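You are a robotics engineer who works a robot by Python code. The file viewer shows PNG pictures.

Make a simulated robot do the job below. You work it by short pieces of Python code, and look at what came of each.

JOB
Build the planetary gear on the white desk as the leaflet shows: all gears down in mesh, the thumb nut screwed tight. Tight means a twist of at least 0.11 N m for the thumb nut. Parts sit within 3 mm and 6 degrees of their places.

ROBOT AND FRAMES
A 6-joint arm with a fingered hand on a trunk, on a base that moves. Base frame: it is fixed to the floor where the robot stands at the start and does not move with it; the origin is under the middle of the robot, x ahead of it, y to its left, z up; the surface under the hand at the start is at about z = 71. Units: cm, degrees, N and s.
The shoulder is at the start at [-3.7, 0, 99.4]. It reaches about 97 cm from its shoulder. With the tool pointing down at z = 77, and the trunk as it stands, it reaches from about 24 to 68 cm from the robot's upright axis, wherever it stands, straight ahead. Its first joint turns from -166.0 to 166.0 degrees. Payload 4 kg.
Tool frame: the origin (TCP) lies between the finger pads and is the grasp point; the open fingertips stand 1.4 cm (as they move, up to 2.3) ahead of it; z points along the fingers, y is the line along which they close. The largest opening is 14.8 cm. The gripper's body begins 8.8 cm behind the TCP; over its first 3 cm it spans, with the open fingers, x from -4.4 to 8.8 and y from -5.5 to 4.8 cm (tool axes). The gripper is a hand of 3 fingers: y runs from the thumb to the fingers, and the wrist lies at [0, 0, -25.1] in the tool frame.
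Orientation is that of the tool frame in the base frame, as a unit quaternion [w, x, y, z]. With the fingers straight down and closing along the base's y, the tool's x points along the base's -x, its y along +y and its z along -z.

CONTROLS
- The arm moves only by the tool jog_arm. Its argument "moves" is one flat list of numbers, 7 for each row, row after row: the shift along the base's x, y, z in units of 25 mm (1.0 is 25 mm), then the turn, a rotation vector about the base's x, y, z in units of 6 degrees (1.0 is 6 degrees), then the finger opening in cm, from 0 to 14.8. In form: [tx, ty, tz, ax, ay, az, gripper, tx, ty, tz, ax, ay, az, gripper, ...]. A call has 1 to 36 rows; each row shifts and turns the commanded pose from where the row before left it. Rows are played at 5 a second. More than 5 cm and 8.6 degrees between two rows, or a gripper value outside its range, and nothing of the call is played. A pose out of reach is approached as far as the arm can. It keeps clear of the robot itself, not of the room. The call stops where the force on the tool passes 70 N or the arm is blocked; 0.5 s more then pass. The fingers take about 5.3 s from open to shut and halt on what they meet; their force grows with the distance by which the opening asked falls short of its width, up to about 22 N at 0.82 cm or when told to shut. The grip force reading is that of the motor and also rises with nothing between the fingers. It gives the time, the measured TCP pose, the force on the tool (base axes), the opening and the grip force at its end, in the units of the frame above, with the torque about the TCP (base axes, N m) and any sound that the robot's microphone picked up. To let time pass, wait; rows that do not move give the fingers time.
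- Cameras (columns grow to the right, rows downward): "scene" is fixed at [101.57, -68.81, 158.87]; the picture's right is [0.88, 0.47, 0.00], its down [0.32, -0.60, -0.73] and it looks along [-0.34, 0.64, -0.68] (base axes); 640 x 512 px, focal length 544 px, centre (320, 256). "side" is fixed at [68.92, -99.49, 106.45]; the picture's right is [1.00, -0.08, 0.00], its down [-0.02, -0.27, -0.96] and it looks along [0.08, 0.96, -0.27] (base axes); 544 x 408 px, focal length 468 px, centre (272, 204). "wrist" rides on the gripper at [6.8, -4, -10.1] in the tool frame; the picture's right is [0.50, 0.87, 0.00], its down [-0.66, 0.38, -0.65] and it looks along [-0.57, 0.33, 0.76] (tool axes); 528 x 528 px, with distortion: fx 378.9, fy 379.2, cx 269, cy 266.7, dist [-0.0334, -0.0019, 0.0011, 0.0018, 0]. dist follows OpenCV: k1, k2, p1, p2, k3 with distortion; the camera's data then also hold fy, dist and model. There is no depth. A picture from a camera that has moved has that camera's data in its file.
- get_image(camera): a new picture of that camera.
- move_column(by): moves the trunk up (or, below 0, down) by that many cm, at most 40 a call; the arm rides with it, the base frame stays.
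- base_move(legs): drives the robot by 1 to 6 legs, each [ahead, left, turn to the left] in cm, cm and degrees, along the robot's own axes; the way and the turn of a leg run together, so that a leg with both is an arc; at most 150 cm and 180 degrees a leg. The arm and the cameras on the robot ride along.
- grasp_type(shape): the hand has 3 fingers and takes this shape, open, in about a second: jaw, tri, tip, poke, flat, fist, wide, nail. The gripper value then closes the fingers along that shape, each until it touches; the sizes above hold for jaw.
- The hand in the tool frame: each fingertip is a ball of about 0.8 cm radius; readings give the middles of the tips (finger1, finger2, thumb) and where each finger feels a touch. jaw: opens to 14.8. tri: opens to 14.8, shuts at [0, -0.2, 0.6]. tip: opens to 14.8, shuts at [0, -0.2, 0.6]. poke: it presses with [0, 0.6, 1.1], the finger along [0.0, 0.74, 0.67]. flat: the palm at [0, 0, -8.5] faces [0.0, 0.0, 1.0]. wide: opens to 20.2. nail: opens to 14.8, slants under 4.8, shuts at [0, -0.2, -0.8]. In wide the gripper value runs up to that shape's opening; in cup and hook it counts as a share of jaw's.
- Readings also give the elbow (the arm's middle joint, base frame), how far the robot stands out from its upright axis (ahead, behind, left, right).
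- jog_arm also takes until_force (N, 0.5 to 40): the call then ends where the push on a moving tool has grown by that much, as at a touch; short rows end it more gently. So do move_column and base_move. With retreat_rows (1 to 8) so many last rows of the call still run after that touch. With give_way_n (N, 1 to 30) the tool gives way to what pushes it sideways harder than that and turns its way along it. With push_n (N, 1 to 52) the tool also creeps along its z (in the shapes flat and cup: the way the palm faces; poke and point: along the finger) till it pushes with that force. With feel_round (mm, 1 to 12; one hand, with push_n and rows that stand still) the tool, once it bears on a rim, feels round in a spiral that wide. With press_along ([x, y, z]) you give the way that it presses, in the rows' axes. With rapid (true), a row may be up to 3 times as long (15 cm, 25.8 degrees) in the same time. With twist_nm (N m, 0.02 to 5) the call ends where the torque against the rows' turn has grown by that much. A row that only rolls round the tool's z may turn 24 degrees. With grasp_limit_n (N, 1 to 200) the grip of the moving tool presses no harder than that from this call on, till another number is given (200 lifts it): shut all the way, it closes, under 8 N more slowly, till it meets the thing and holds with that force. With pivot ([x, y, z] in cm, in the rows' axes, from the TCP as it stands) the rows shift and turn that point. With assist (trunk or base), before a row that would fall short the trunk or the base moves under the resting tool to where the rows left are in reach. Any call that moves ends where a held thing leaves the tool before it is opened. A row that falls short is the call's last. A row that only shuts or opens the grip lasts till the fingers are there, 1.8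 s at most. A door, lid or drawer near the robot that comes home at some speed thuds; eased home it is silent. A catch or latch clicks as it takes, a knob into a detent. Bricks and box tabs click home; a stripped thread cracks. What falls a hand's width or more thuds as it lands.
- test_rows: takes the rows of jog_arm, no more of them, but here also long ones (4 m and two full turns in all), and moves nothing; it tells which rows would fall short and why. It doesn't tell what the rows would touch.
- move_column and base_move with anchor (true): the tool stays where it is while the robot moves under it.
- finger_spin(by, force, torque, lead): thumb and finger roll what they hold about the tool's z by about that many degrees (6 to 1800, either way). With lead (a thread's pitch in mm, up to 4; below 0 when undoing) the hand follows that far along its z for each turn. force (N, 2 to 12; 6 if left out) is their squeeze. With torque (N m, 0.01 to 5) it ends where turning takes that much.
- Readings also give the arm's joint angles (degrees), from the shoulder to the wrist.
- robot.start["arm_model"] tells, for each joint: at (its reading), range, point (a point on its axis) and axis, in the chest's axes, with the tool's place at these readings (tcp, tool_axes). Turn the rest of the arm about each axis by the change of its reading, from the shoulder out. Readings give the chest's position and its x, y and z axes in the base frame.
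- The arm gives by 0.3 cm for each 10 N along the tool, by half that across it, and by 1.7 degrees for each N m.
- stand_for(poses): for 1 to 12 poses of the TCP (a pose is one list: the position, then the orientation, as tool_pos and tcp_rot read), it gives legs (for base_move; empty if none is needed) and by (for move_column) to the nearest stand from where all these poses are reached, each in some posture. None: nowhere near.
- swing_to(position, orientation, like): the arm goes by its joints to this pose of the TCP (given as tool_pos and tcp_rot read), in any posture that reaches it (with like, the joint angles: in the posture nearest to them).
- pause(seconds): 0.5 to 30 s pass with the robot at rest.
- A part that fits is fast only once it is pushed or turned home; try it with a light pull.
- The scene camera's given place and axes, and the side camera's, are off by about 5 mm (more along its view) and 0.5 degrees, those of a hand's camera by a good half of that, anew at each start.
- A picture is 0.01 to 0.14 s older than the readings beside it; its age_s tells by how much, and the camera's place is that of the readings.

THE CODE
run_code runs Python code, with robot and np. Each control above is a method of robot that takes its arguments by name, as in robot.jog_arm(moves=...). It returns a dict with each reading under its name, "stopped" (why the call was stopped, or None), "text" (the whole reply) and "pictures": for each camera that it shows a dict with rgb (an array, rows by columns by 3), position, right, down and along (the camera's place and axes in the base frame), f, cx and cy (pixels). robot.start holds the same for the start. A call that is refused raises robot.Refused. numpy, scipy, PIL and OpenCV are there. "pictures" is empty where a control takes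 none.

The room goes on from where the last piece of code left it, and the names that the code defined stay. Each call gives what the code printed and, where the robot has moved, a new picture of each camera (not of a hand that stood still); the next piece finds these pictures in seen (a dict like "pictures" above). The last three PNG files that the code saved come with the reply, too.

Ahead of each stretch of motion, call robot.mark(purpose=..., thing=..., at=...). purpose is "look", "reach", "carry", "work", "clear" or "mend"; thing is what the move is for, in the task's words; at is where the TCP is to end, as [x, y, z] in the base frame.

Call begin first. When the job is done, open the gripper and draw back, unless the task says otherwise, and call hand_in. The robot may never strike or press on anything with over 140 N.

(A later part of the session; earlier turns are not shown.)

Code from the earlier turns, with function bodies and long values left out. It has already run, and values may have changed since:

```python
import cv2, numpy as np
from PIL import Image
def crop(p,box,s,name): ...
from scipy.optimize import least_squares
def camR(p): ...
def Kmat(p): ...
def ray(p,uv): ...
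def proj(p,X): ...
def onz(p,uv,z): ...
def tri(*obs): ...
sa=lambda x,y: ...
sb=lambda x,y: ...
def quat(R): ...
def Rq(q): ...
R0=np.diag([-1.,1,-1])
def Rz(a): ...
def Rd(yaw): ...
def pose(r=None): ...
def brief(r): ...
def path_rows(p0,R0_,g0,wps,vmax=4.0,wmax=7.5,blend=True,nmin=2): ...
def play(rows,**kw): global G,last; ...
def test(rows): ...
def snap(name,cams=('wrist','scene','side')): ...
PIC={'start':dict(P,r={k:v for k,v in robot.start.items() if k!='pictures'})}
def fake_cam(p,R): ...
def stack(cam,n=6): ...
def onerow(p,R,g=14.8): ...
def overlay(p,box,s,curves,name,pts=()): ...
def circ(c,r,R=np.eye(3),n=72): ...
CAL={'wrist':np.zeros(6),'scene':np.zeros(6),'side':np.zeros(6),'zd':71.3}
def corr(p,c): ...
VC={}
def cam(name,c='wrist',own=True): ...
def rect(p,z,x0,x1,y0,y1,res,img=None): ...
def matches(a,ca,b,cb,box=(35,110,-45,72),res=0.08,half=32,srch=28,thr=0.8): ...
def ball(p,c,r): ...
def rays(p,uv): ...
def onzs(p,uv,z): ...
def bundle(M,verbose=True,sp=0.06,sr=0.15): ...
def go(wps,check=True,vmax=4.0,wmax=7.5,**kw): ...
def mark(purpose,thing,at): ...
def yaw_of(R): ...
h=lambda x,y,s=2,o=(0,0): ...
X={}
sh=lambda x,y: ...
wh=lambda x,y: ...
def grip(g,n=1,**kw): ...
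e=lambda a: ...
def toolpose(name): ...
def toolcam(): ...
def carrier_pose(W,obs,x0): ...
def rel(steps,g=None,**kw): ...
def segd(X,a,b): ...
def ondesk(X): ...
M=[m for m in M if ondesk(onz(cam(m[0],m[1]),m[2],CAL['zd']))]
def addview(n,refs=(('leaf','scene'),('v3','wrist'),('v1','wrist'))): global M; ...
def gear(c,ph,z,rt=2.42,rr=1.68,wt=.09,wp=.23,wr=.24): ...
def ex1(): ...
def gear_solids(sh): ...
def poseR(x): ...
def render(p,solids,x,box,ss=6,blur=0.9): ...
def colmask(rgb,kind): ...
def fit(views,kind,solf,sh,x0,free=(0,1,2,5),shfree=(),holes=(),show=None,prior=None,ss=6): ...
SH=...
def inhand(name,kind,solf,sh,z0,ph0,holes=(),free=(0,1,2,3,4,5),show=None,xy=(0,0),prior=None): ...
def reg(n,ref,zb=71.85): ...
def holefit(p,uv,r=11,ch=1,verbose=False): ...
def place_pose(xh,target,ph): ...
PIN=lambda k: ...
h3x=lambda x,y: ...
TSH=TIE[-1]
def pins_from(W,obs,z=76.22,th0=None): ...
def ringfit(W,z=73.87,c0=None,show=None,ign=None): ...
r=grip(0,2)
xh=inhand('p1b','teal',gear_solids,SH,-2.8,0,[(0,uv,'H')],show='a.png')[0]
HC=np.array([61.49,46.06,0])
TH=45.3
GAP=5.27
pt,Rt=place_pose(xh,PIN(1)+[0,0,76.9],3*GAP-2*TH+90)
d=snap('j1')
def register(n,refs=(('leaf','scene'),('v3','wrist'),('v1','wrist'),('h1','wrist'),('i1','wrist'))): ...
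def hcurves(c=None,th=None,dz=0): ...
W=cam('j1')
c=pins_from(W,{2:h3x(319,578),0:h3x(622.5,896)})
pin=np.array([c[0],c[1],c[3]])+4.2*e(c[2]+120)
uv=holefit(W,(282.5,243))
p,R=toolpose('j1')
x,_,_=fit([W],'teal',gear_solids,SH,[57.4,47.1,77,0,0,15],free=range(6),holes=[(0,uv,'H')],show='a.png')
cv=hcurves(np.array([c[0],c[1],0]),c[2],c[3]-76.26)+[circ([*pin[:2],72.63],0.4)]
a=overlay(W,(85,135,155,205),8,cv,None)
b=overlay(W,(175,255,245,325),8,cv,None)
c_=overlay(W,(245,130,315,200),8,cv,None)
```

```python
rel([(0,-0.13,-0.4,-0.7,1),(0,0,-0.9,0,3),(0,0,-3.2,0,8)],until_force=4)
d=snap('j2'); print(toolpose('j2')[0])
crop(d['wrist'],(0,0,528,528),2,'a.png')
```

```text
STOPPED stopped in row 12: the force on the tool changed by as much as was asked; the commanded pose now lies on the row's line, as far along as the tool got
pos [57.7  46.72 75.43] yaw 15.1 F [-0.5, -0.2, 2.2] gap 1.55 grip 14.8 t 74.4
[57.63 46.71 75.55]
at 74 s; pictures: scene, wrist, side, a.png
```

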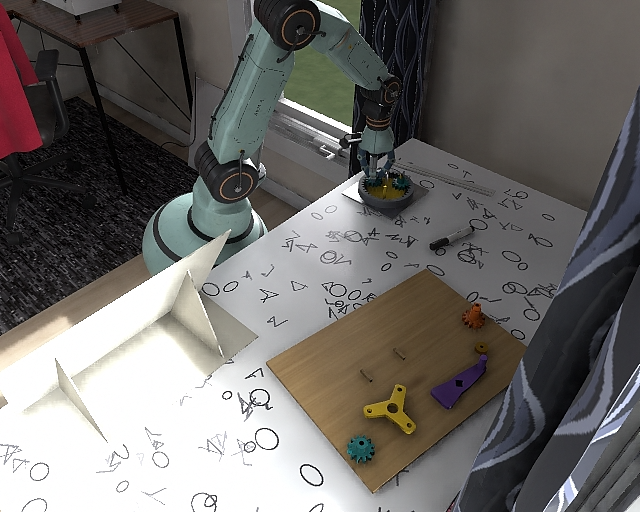

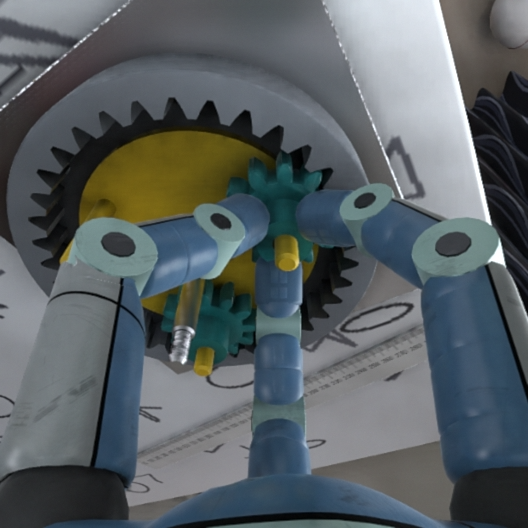

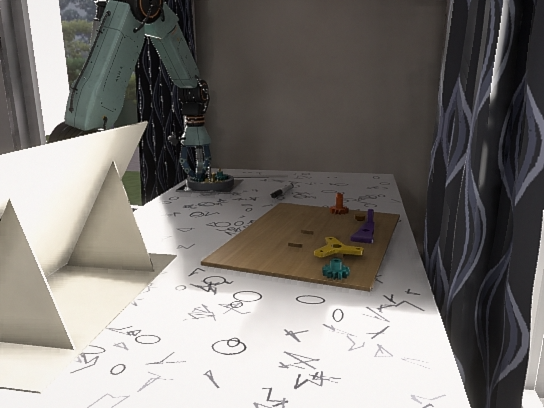

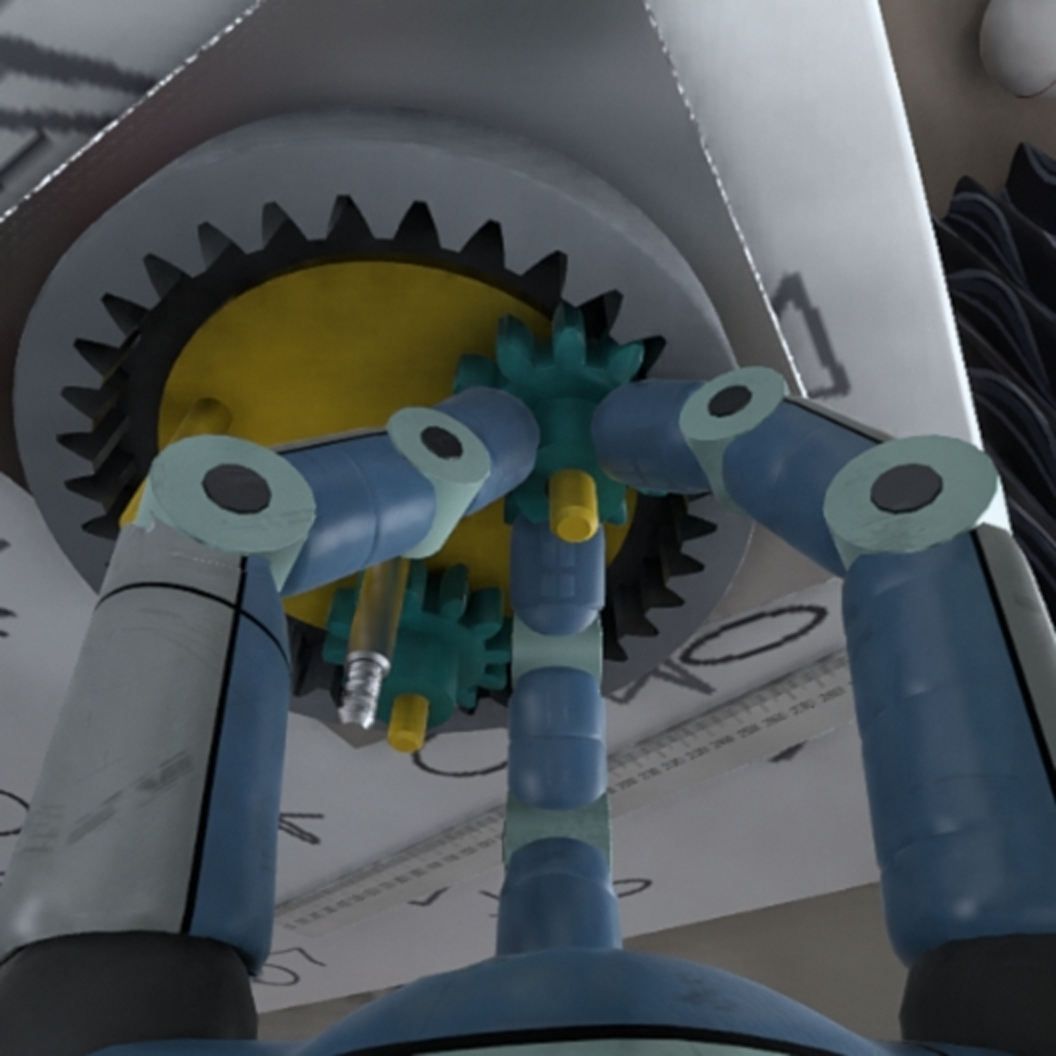

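```python
p,R=pose()
mark('clear','planet gear',p+[0,0,6])
grip(3.0); snap('j3')
x=X['pl3x']; mark('reach','planet gear',(x[0],x[1],74.8))
go([(p+[0,0,6.8],R,3.6),([x[0],x[1],81.5],Rd(x[5]),3.6),([x[0],x[1],77.3],Rd(x[5]),3.6)])
d=snap('p3a')
crop(PIC['j3']['wrist'],(0,0,528,528),2,'a.png');crop(d['wrist'],(0,0,528,528),2,'b.png')
uv=holefit(d['wrist'],proj(cam('p3a'),[x[0],x[1],74.38])[0],10,verbose=True)
xh=inhand('p3a','teal',gear_solids,SH,-5.3,0,[(0,uv,'H')],free=(0,1,2,5),show='c.png')[0];print(xh)
```

```text
24 rows; pos [ 86.35 -25.52  77.49] err [ 0.01 -0.11  0.19] rot err [ 0.1   0.12 -0.02] F [0.2, 0.4, 0.0] gap 3.68 grip 0.1
hole [278.49 204.65] [17.59 20.72]
[ 0.01  0.15 -5.31  0.    0.   -0.1 ]
at 81 s; pictures: scene, wrist, side, a.png, b.png, c.png
```

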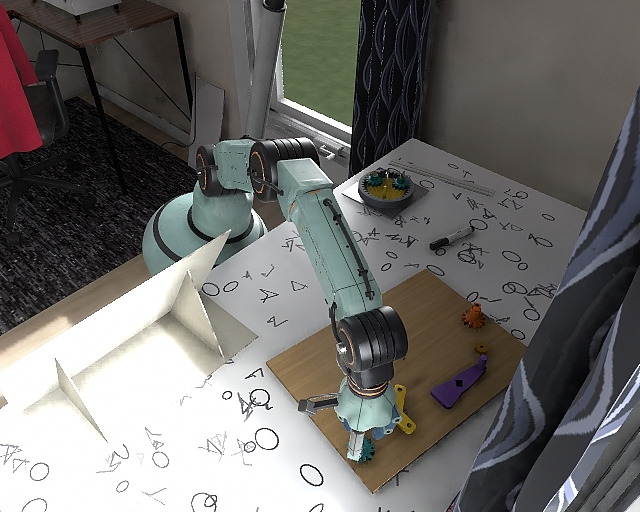

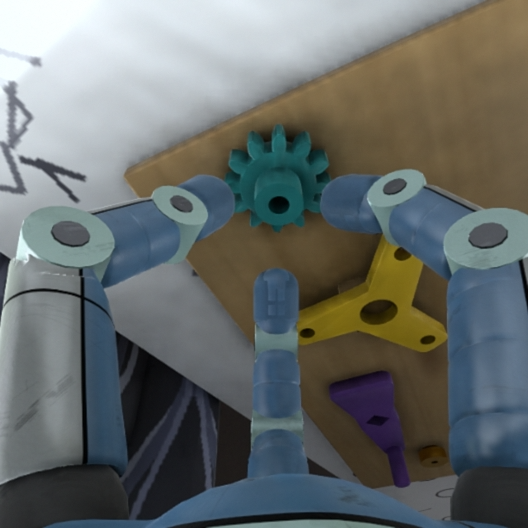

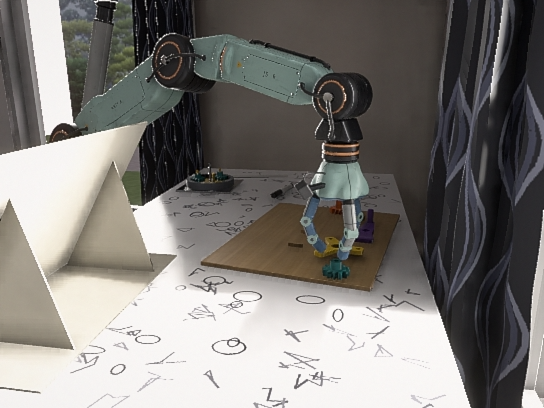

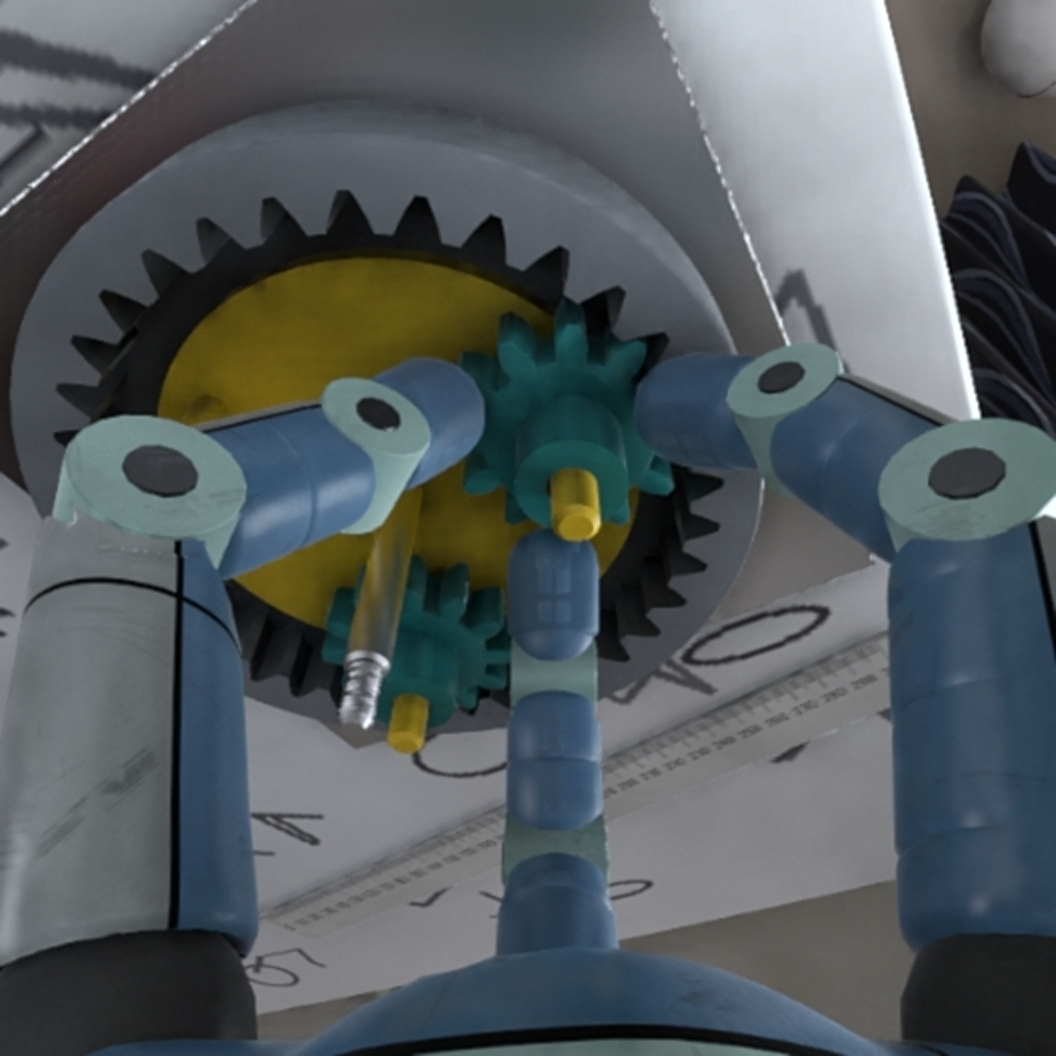

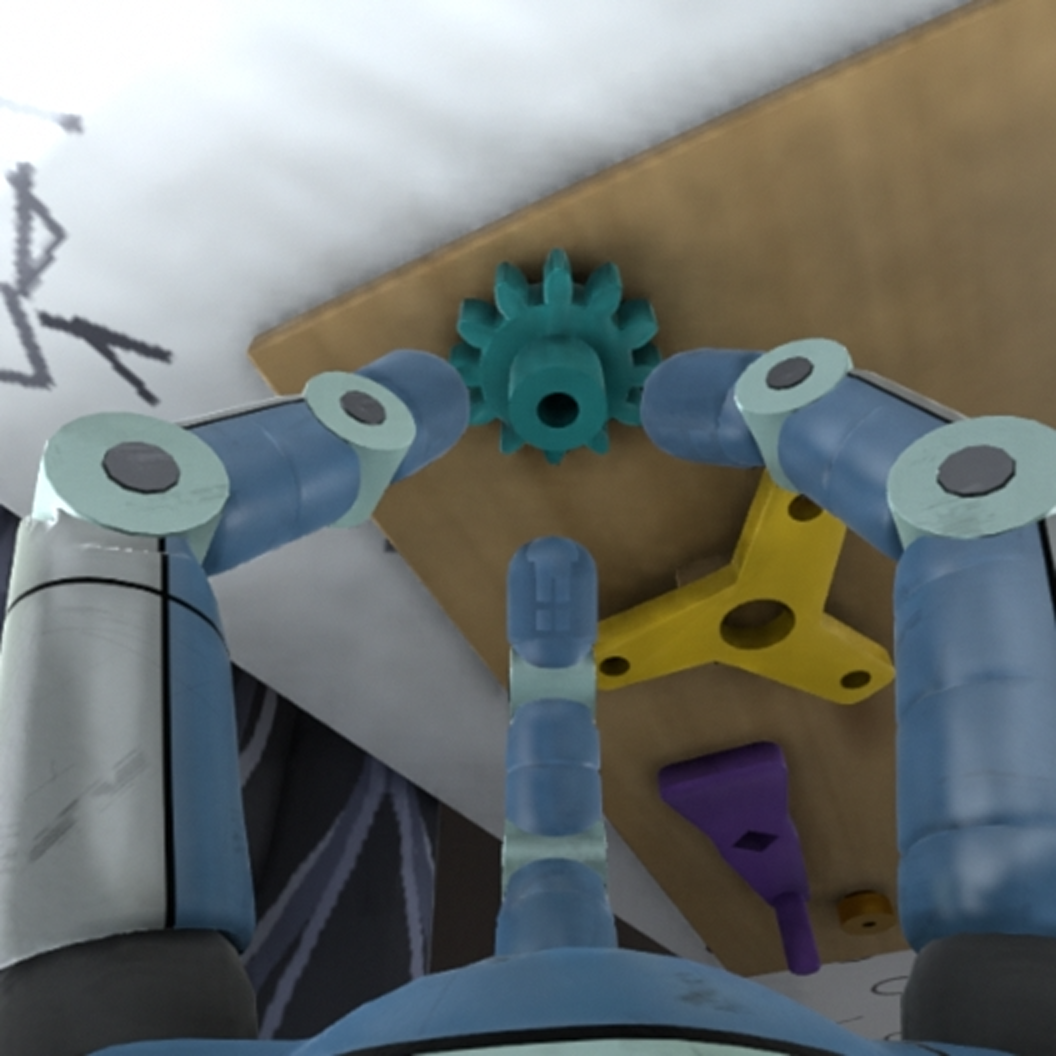

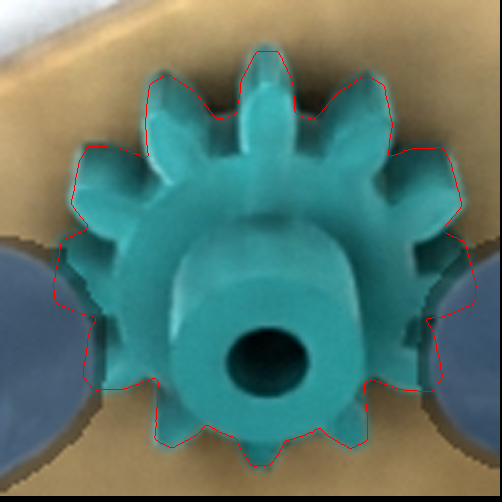

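```python
dv=Rz(9.8)@[xh[0]-.03,xh[1]-.03,0]
rel([(dv[0],dv[1],-1.9,0,2),(0,0,-0.6,0,2)])
r=grip(0,2); print(r['finger_gap'],r['grip_force'],r['fingertips'],r.get('touch'))
snap('p3g')
if r['finger_gap']<2.2 and r['finger_gap']>1.2:
    mark('carry','planet gear',(*PIN(2)[:2],75.55))
    rel([(0,0,0.6,0,1),(-0.3,0.5,3,0,2)])
d=snap('p3b'); uv=holefit(d['wrist'],(277,243),verbose=True)
xh=inhand('p3b','teal',gear_solids,SH,-2.8,0,[(0,uv,'H')],show='a.png')[0]; print(xh)
print(inhand('p3g','teal',gear_solids,SH,-2.8,0,[(0,holefit(PIC['p3g']['wrist'],uv),'H')])[0])
for n,o in(('j2',{1:h(574.5,523),0:h(404,739)}),('j3',{1:h(577,522),0:h(404,740)})):
    W=cam(n); print(n,ringfit(W,73.75),pins_from(W,o))
overlay(cam('j3'),(0,0,528,400),3,hcurves(),'b.png');
```

```text
pos [ 86.15 -25.54  74.81] yaw 9.8 F [-0.3, -0.2, -0.7] gap 3.68 grip 0.1 t 81.9
1.64 10.8 [[1.34, 0.72, 0.53], [-1.43, 0.85, 0.54], [0.01, -1.38, 0.44]] [[0.73, 0.6, 0.53], [-0.86, 0.46, 0.5], [-0.1, -0.92, 0.54]]
pos [ 85.99 -25.09  78.47] yaw 9.8 F [0.8, -0.5, -0.1] gap 1.64 grip 9.9 t 84.8
hole [276.86 244.12] [18.76 23.88]
[-0.01  0.11 -2.73  0.88  2.15 -2.41]
[-0.05  0.06 -2.66  0.36  2.06 -2.54]
j2 (np.float64(5.237889831927025), array([61.59, 46.06]), 19, np.float64(0.2434884687349884)) [61.52 45.97 45.63 76.21]
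j3 (np.float64(5.181412307374729), array([61.41, 46.01]), 14, np.float64(0.037911881193300453)) [61.38 45.94 45.58 76.17]
at 85 s; pictures: scene, wrist, side, a.png, b.png
```

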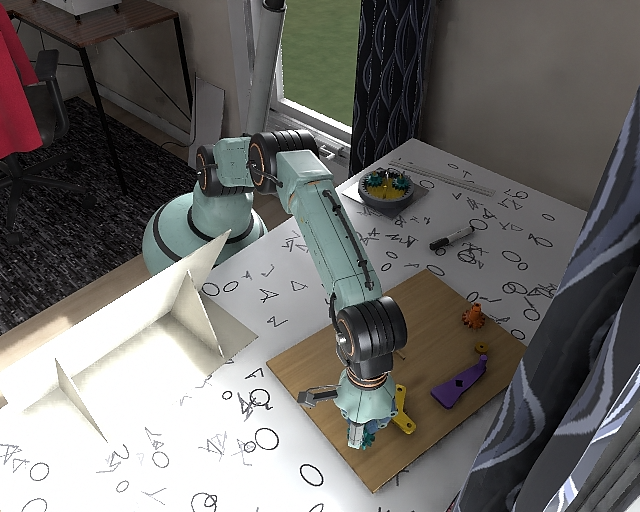

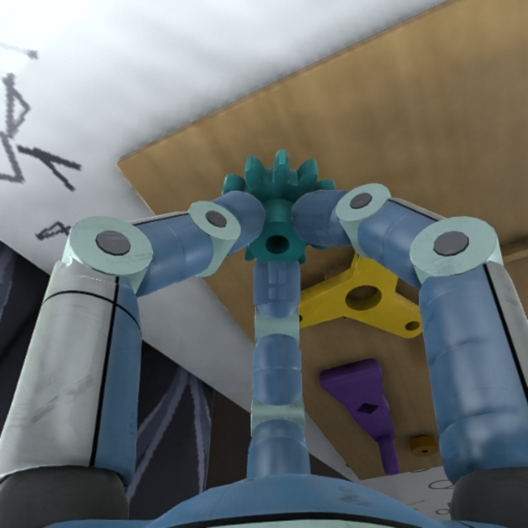

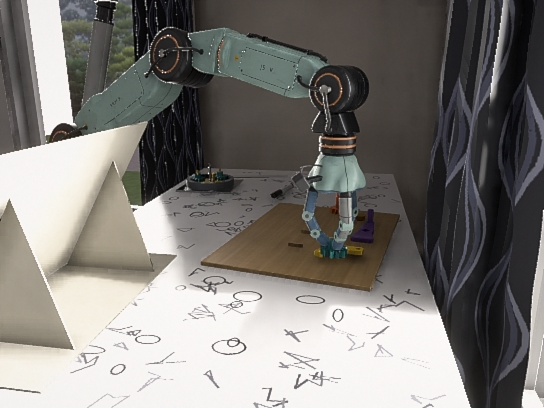

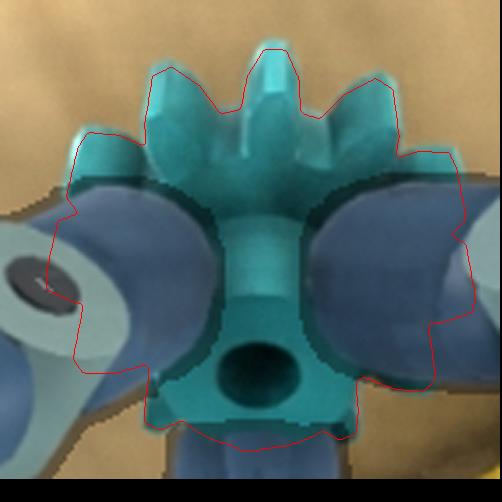

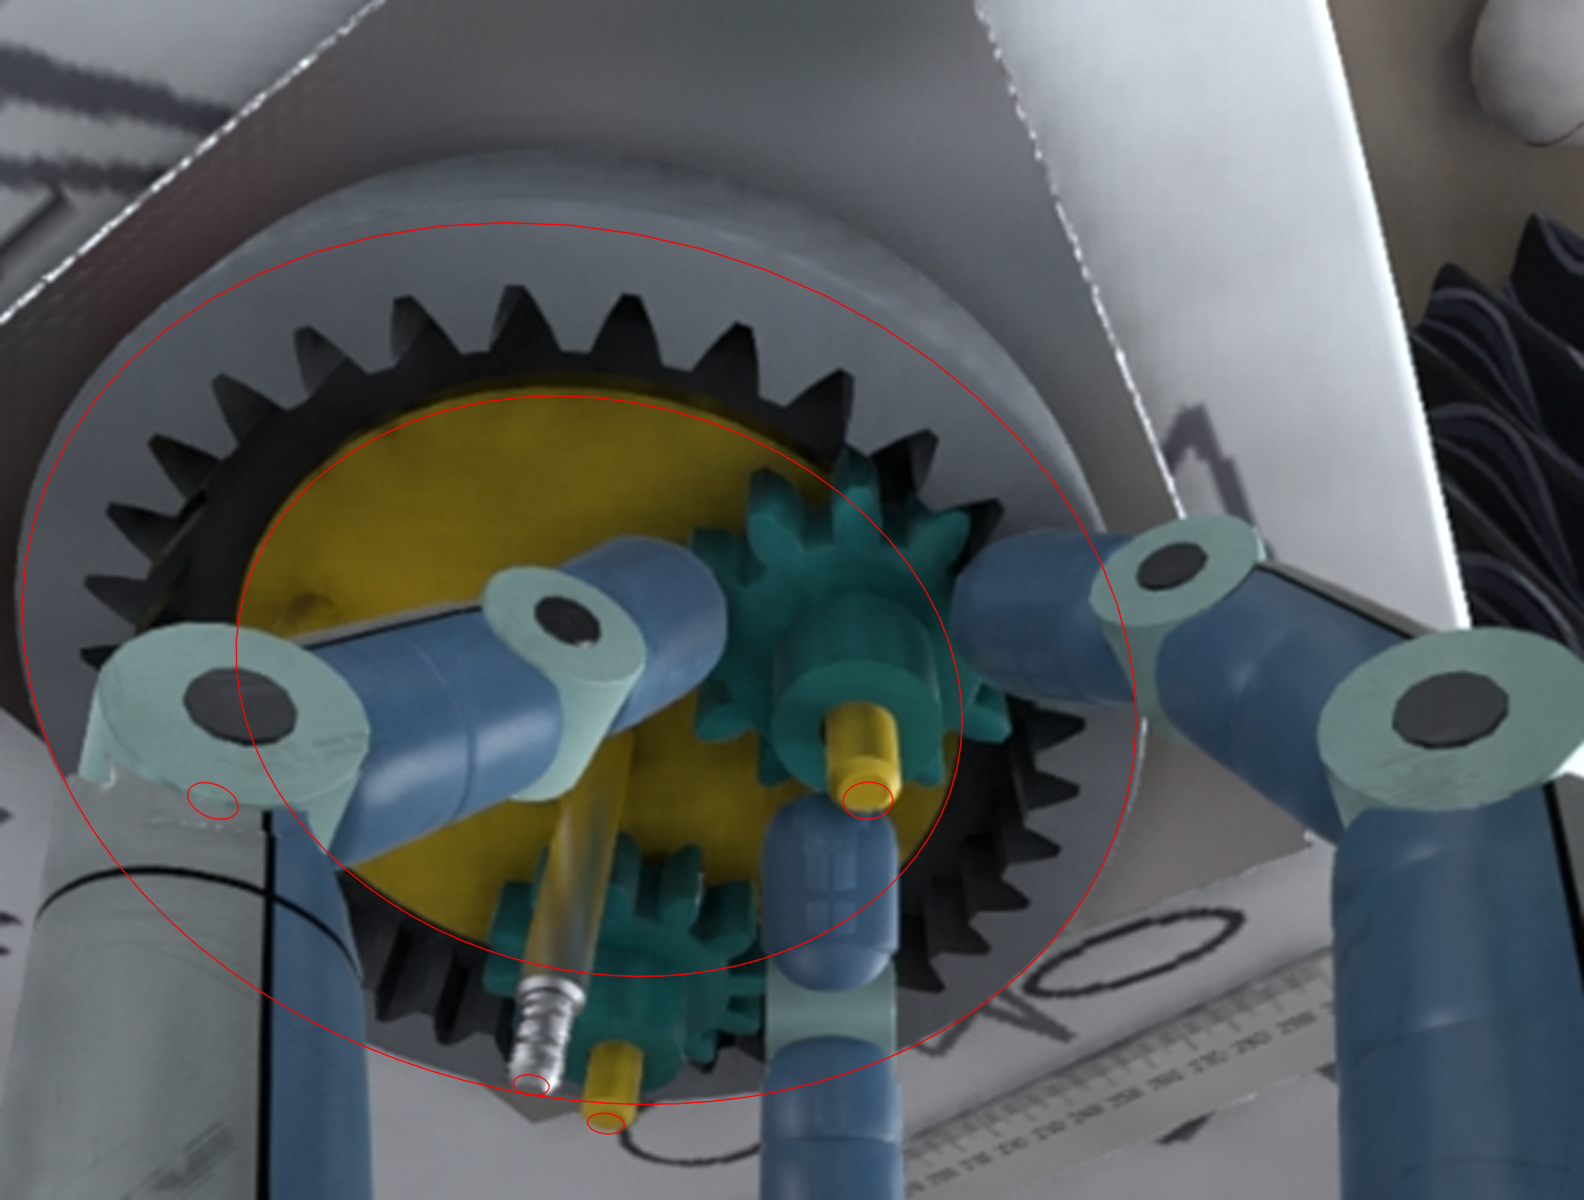

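```python
TH=45.5
xh=np.array([0.0,0.11,-2.76,0.3,1.1,-2.45])
pt,Rt=place_pose(xh,PIN(2)+[0,0,76.9],3*GAP-2*TH+90); print(pt,yaw_of(Rt))
p,R=pose()
go([(p+[-1.5,3,3.5],R,0),(pt+[0.3,-0.8,2.8],Rt,0),(pt,Rt,0)])
d=snap('k1'); print(holefit(d['wrist'],(277,244)))
register('k1')
overlay(cam('k1'),(0,0,528,400),3,hcurves(),'a.png'); print(ringfit(cam('k1'),73.75))
```

```text
[62.59 41.91 79.66] 17.26
21 rows; pos [62.51 42.11 79.63] err [-0.08  0.2  -0.03] rot err [-0.22  0.07 -0.13] F [-0.3, 0.6, 0.2] gap 1.66 grip 14.9
[277.76 245.38]
reg k1 6 [ 0.12 -0.07  0.03  0.03  0.05 -0.01] 0.27
(np.float64(5.214163345765769), array([61.39, 46.05]), 12, np.float64(0.05955367200891191))
at 89 s; pictures: scene, wrist, side, a.png
```

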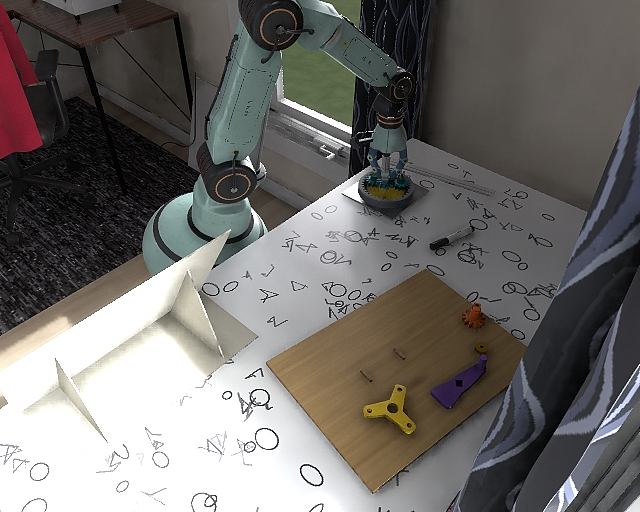

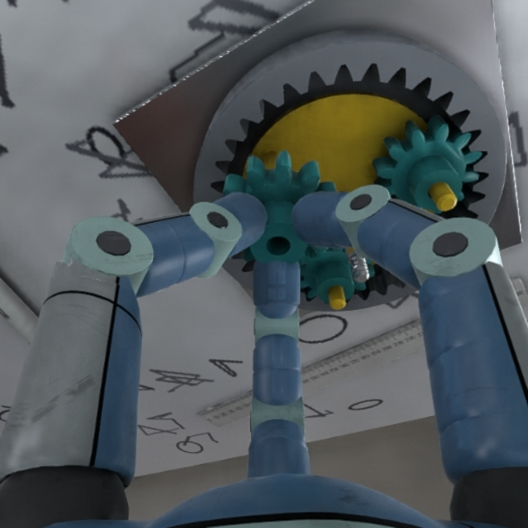

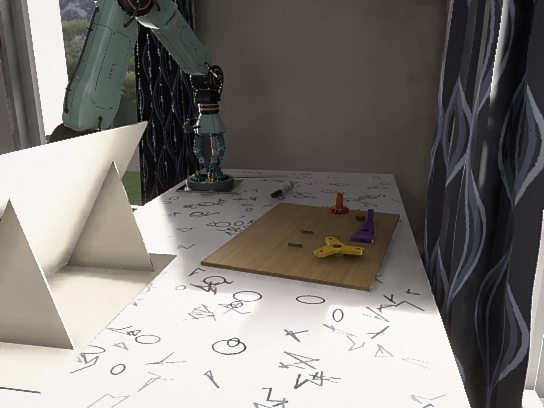

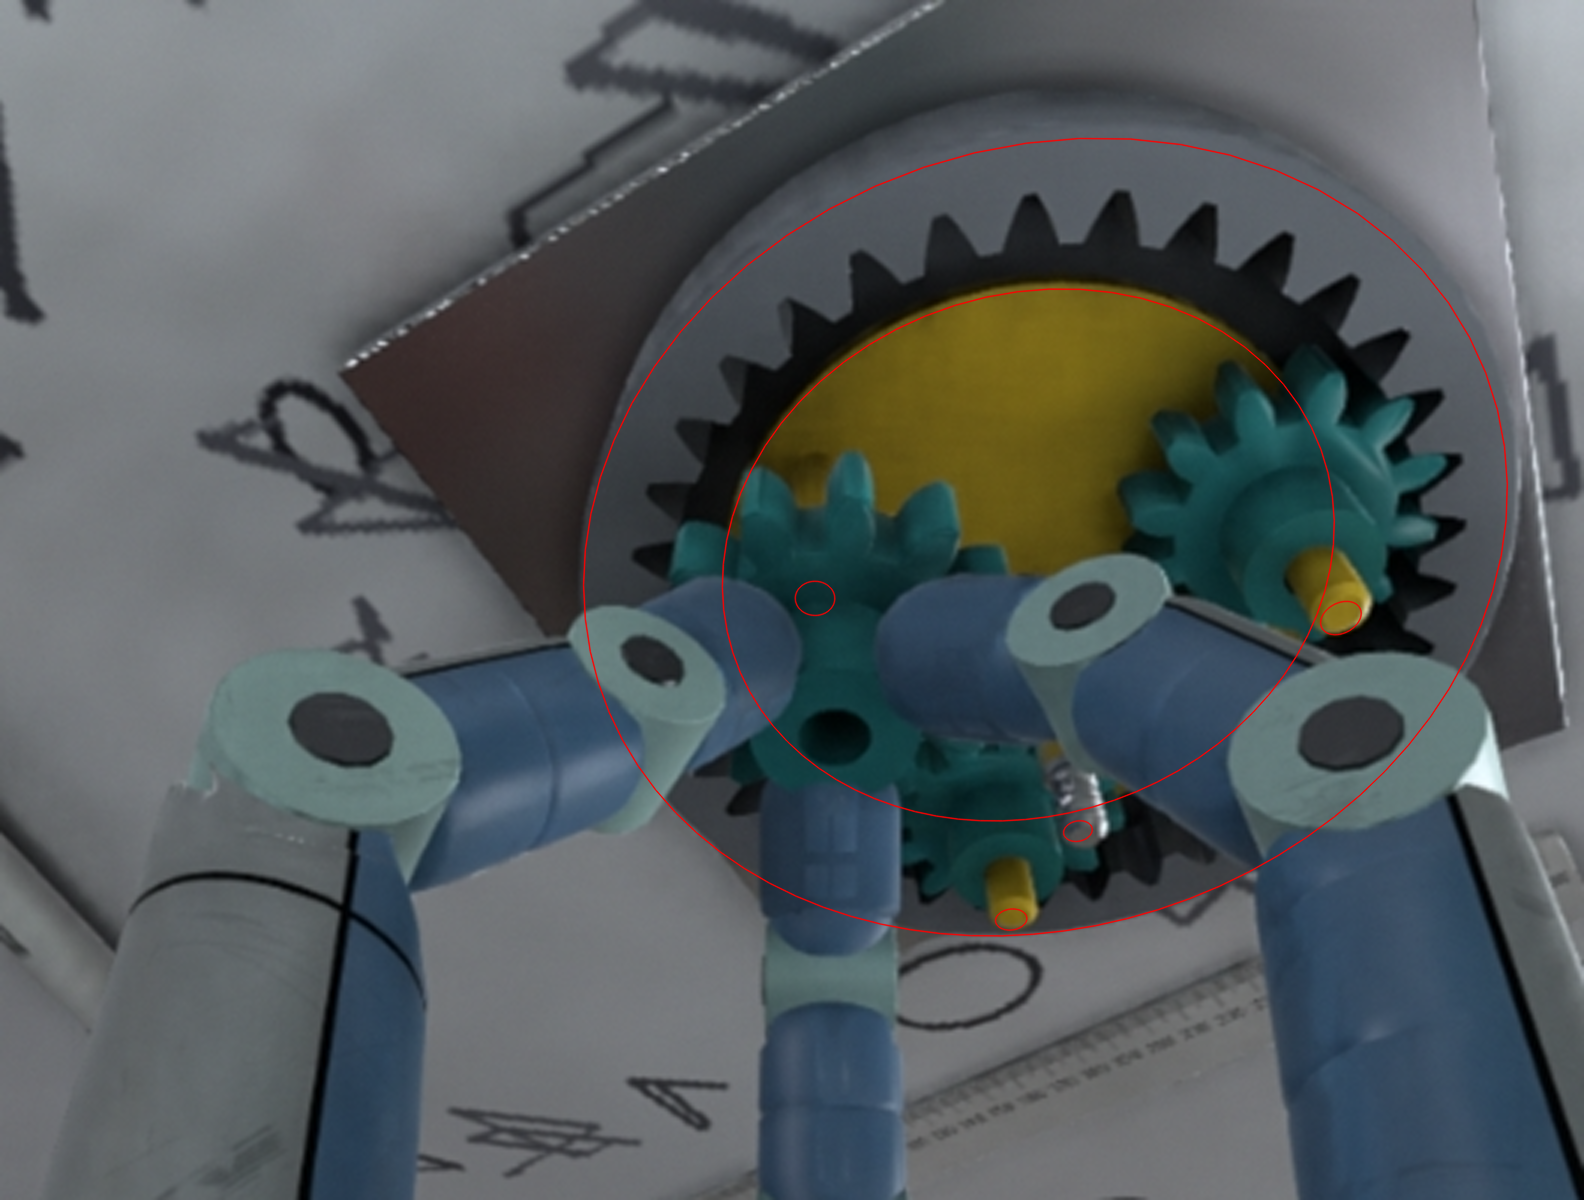

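```python
W=cam('k1'); c=pins_from(W,{1:h3x(1348,613),0:h3x(1014.5,918)}); pin=np.array([c[0],c[1],c[3]])+4.2*e(c[2]+240); print(c,pin)
uv=holefit(W,(277.7,245.4),verbose=True)
ig=np.zeros((528,528),bool); ig[235:,303:]=True; ig[260:,290:]=True
p,R=toolpose('k1'); print(p,yaw_of(R),p+R@R0@xh[:3])
x,_,_=fit([dict(W,ignore=ig)],'teal',gear_solids,SH,[62.5,42.2,76.9,0,0,15],free=range(6),holes=[(0,uv,'H')],show='a.png'); print(x)
x,_,_=fit([dict(W,ignore=ig)],'teal',gear_solids,SH,[62.5,42.2,p[2]-2.76,0,0,15],free=(0,1,3,4,5),holes=[(0,uv,'H')]); print(x)
cv=hcurves(np.array([c[0],c[1],0]),c[2],c[3]-76.26)+[circ([*pin[:2],72.63],0.4)]
a=overlay(W,(410,165,480,235),8,cv,None);b=overlay(W,(305,255,375,325),8,cv,None);c_=overlay(W,(240,130,310,200),8,cv,None)
Image.fromarray(np.hstack([a,b,c_])).save('b.png')
```

```text
[61.39 46.06 45.43 76.26] [62.5  42.01 76.26]
hole [277.78 245.37] [18.66 24.01]
[62.41 42.1  79.49] 17.13413636453266 [62.43 42.21 76.73]
[62.38 42.14 76.93 -0.23  0.39 12.41]
[62.44 42.2  76.73 -1.62  1.39 12.29]
at 89 s; pictures: a.png, b.png
```

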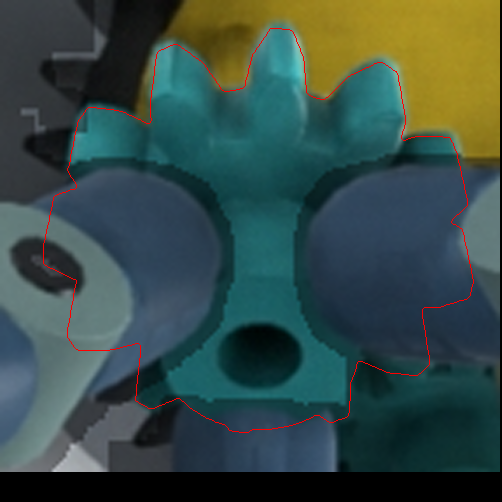

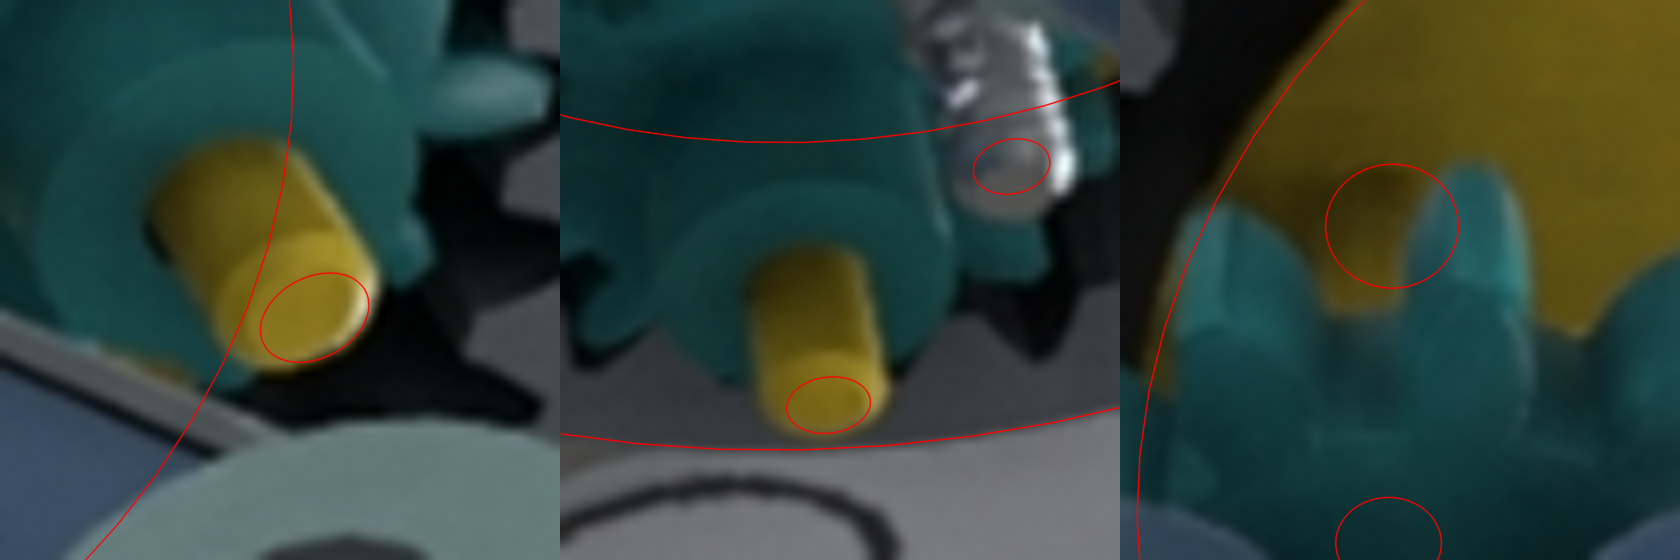

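```python
rel([(0.085,-0.19,-0.15,(0.5,-0.5,2.4),2),(0,0,-0.9,0,3),(0,0,-3.15,0,8)],until_force=4)
d=snap('k2'); print(toolpose('k2')[0])
crop(d['wrist'],(0,0,528,528),2,'a.png')
```

```text
STOPPED stopped in row 12: the force on the tool changed by as much as was asked; the commanded pose now lies on the row's line, as far along as the tool got
pos [62.82 41.98 76.63] yaw 19.6 F [-0.3, 0.3, 2.0] gap 1.66 grip 14.8 t 92.3
[62.62 41.91 76.66]
at 92 s; pictures: scene, wrist, side, a.png
```

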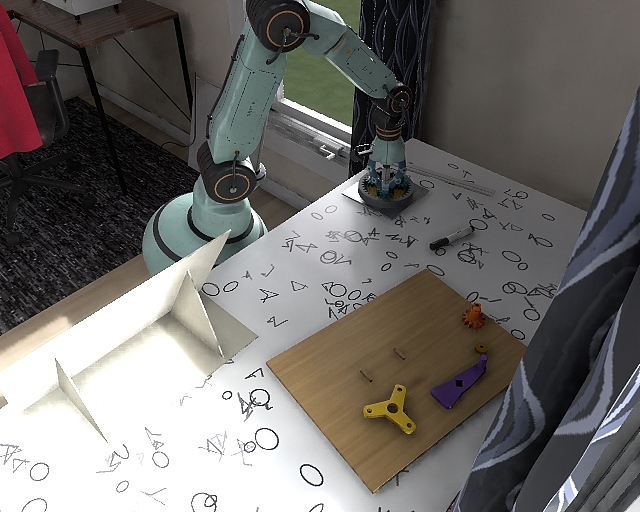

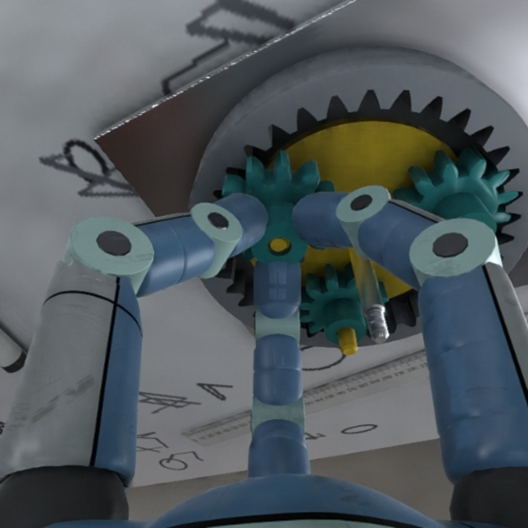

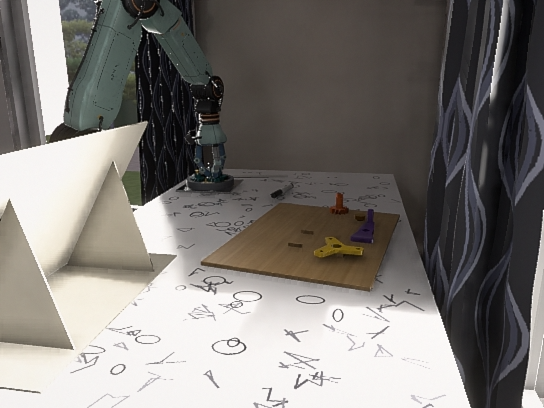

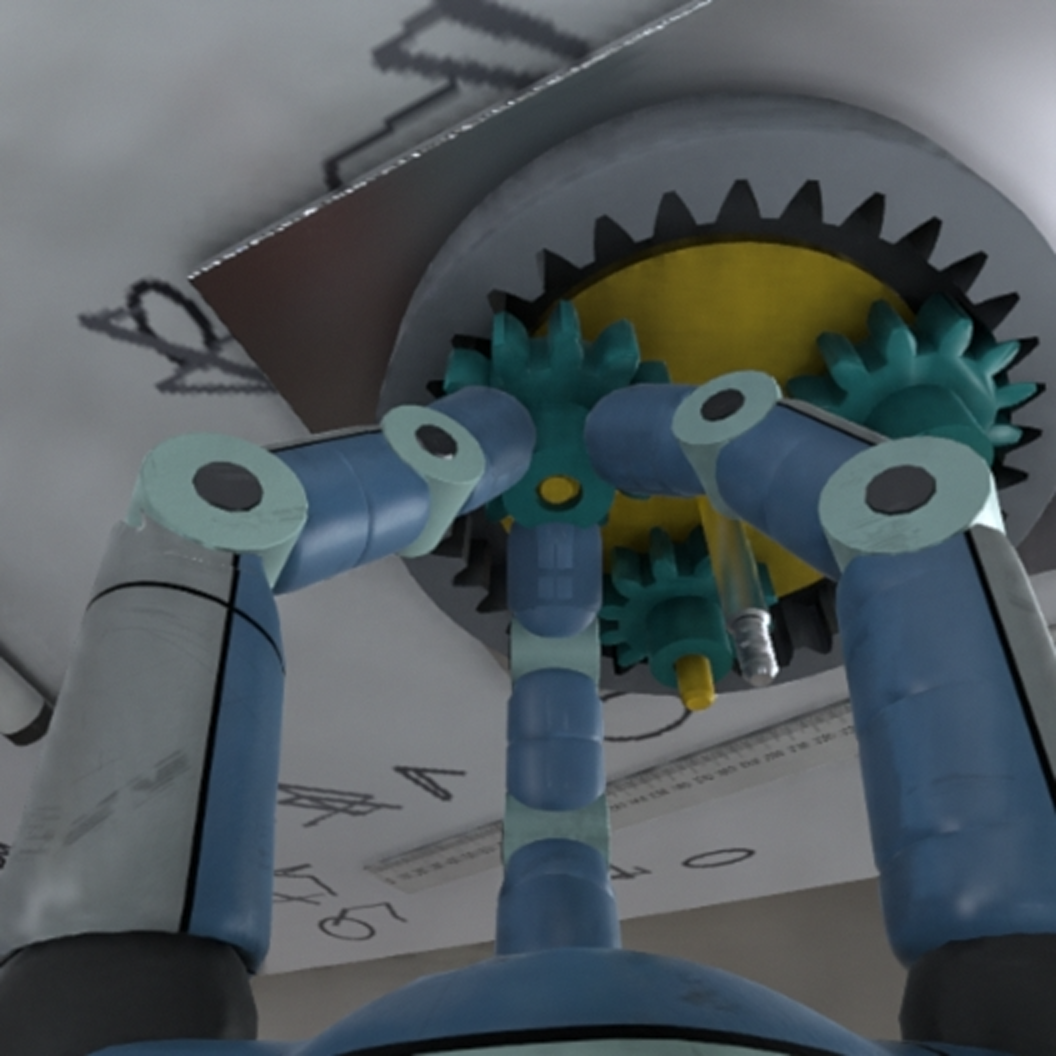

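```python
register('k2'); W=cam('k2'); rf=ringfit(W,73.75); print(rf)
print(pins_from(W,{2:h(559.5,489),0:h(699,701)}),onz(W,h(559.5,489),76.26),onz(W,h(762,677),78.5))
ig=np.zeros((528,528),bool); ig[262:,290:]=True; ig[232:258,265:295]=True
x,_,_=fit([dict(W,ignore=ig)],'teal',gear_solids,SH,[62.6,42.0,73.9,0,0,15],free=range(6),holes=[(0,h(560,492),'H')],show='a.png'); print(x)
x,_,_=fit([dict(W,ignore=ig)],'teal',gear_solids,SH,[62.6,42.0,73.85,0,0,15],free=(0,1,5),holes=[(0,h(560,492),'H')]); print(x)
v=x[:2]-rf[1]; th=np.degrees(np.arctan2(v[1],v[0])); print(np.hypot(*v),th,(3*rf[0]-2*th)%30)
im=np.clip(W['rgb'].astype(float)*1.8,0,255).astype(np.uint8); crop(im,(200,130,300,210),10,'b.png')
```

```text
reg k2 7 [-0.03 -0.02 -0.01  0.01 -0.01  0.01] 0.16
(np.float64(5.227649938107295), array([61.38, 46.09]), 10, np.float64(0.04121644593174022))
[61.39 46.17 47.97 76.21] [62.66 42.14 76.26] [61.45 46.35 78.5 ]
[62.6  41.88 74.13 -2.28 -1.43 14.4 ]
[62.67 42.11 73.85  0.    0.   16.58]
4.189525561225185 -72.17187164782807 10.026693109978027
at 92 s; pictures: a.png, b.png
```

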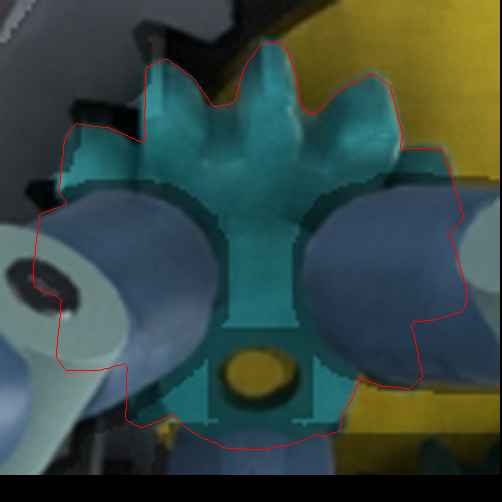

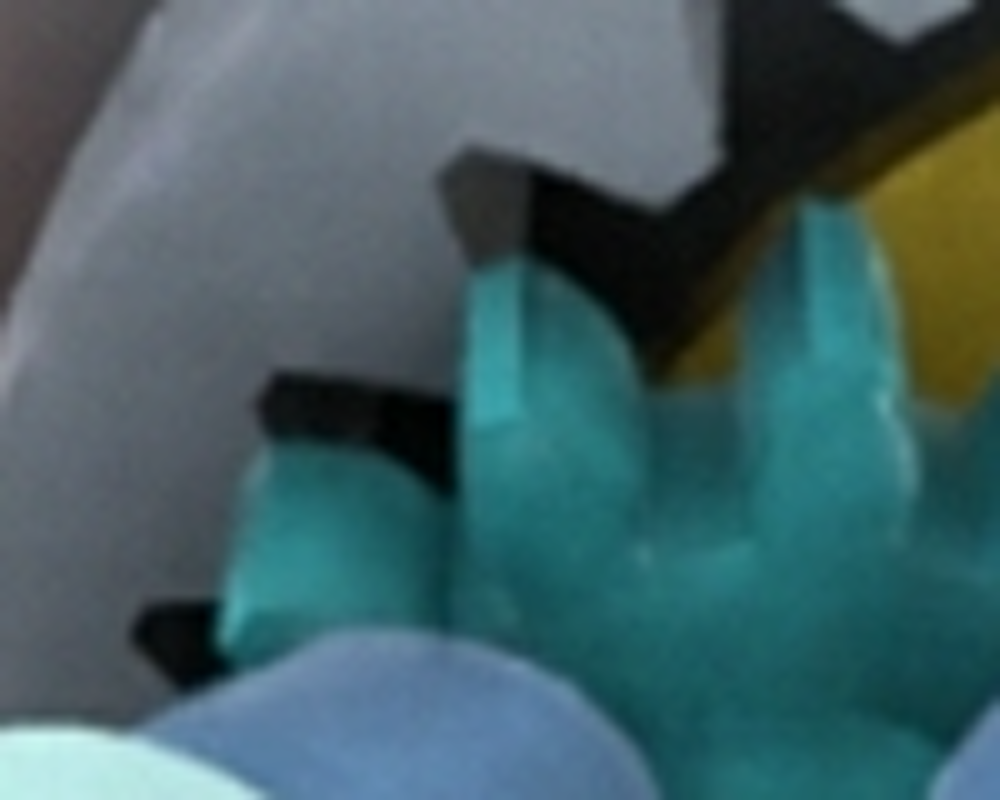

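```python
p,R=pose(); mark('work','planet gear',p+[0,0,-1.2])
rel([(-0.07,0,0,-2.5,2),(0,0,0,-1.5,2),(0,0,0,0,2)],push_n=3,press_along=[0,0,-1])
d=snap('k3'); print(toolpose('k3')[0])
crop(d['wrist'],(0,0,528,528),2,'a.png')
im=np.clip(d['wrist']['rgb'].astype(float)*1.8,0,255).astype(np.uint8); crop(im,(200,130,300,210),10,'b.png')
```

```text
pos [62.68 41.8  76.3 ] yaw 15.6 F [0.25, -0.16, -0.41] gap 1.66 grip 14.8 t 94.0
[62.54 41.89 76.29]
at 94 s; pictures: scene, wrist, side, a.png, b.png
```

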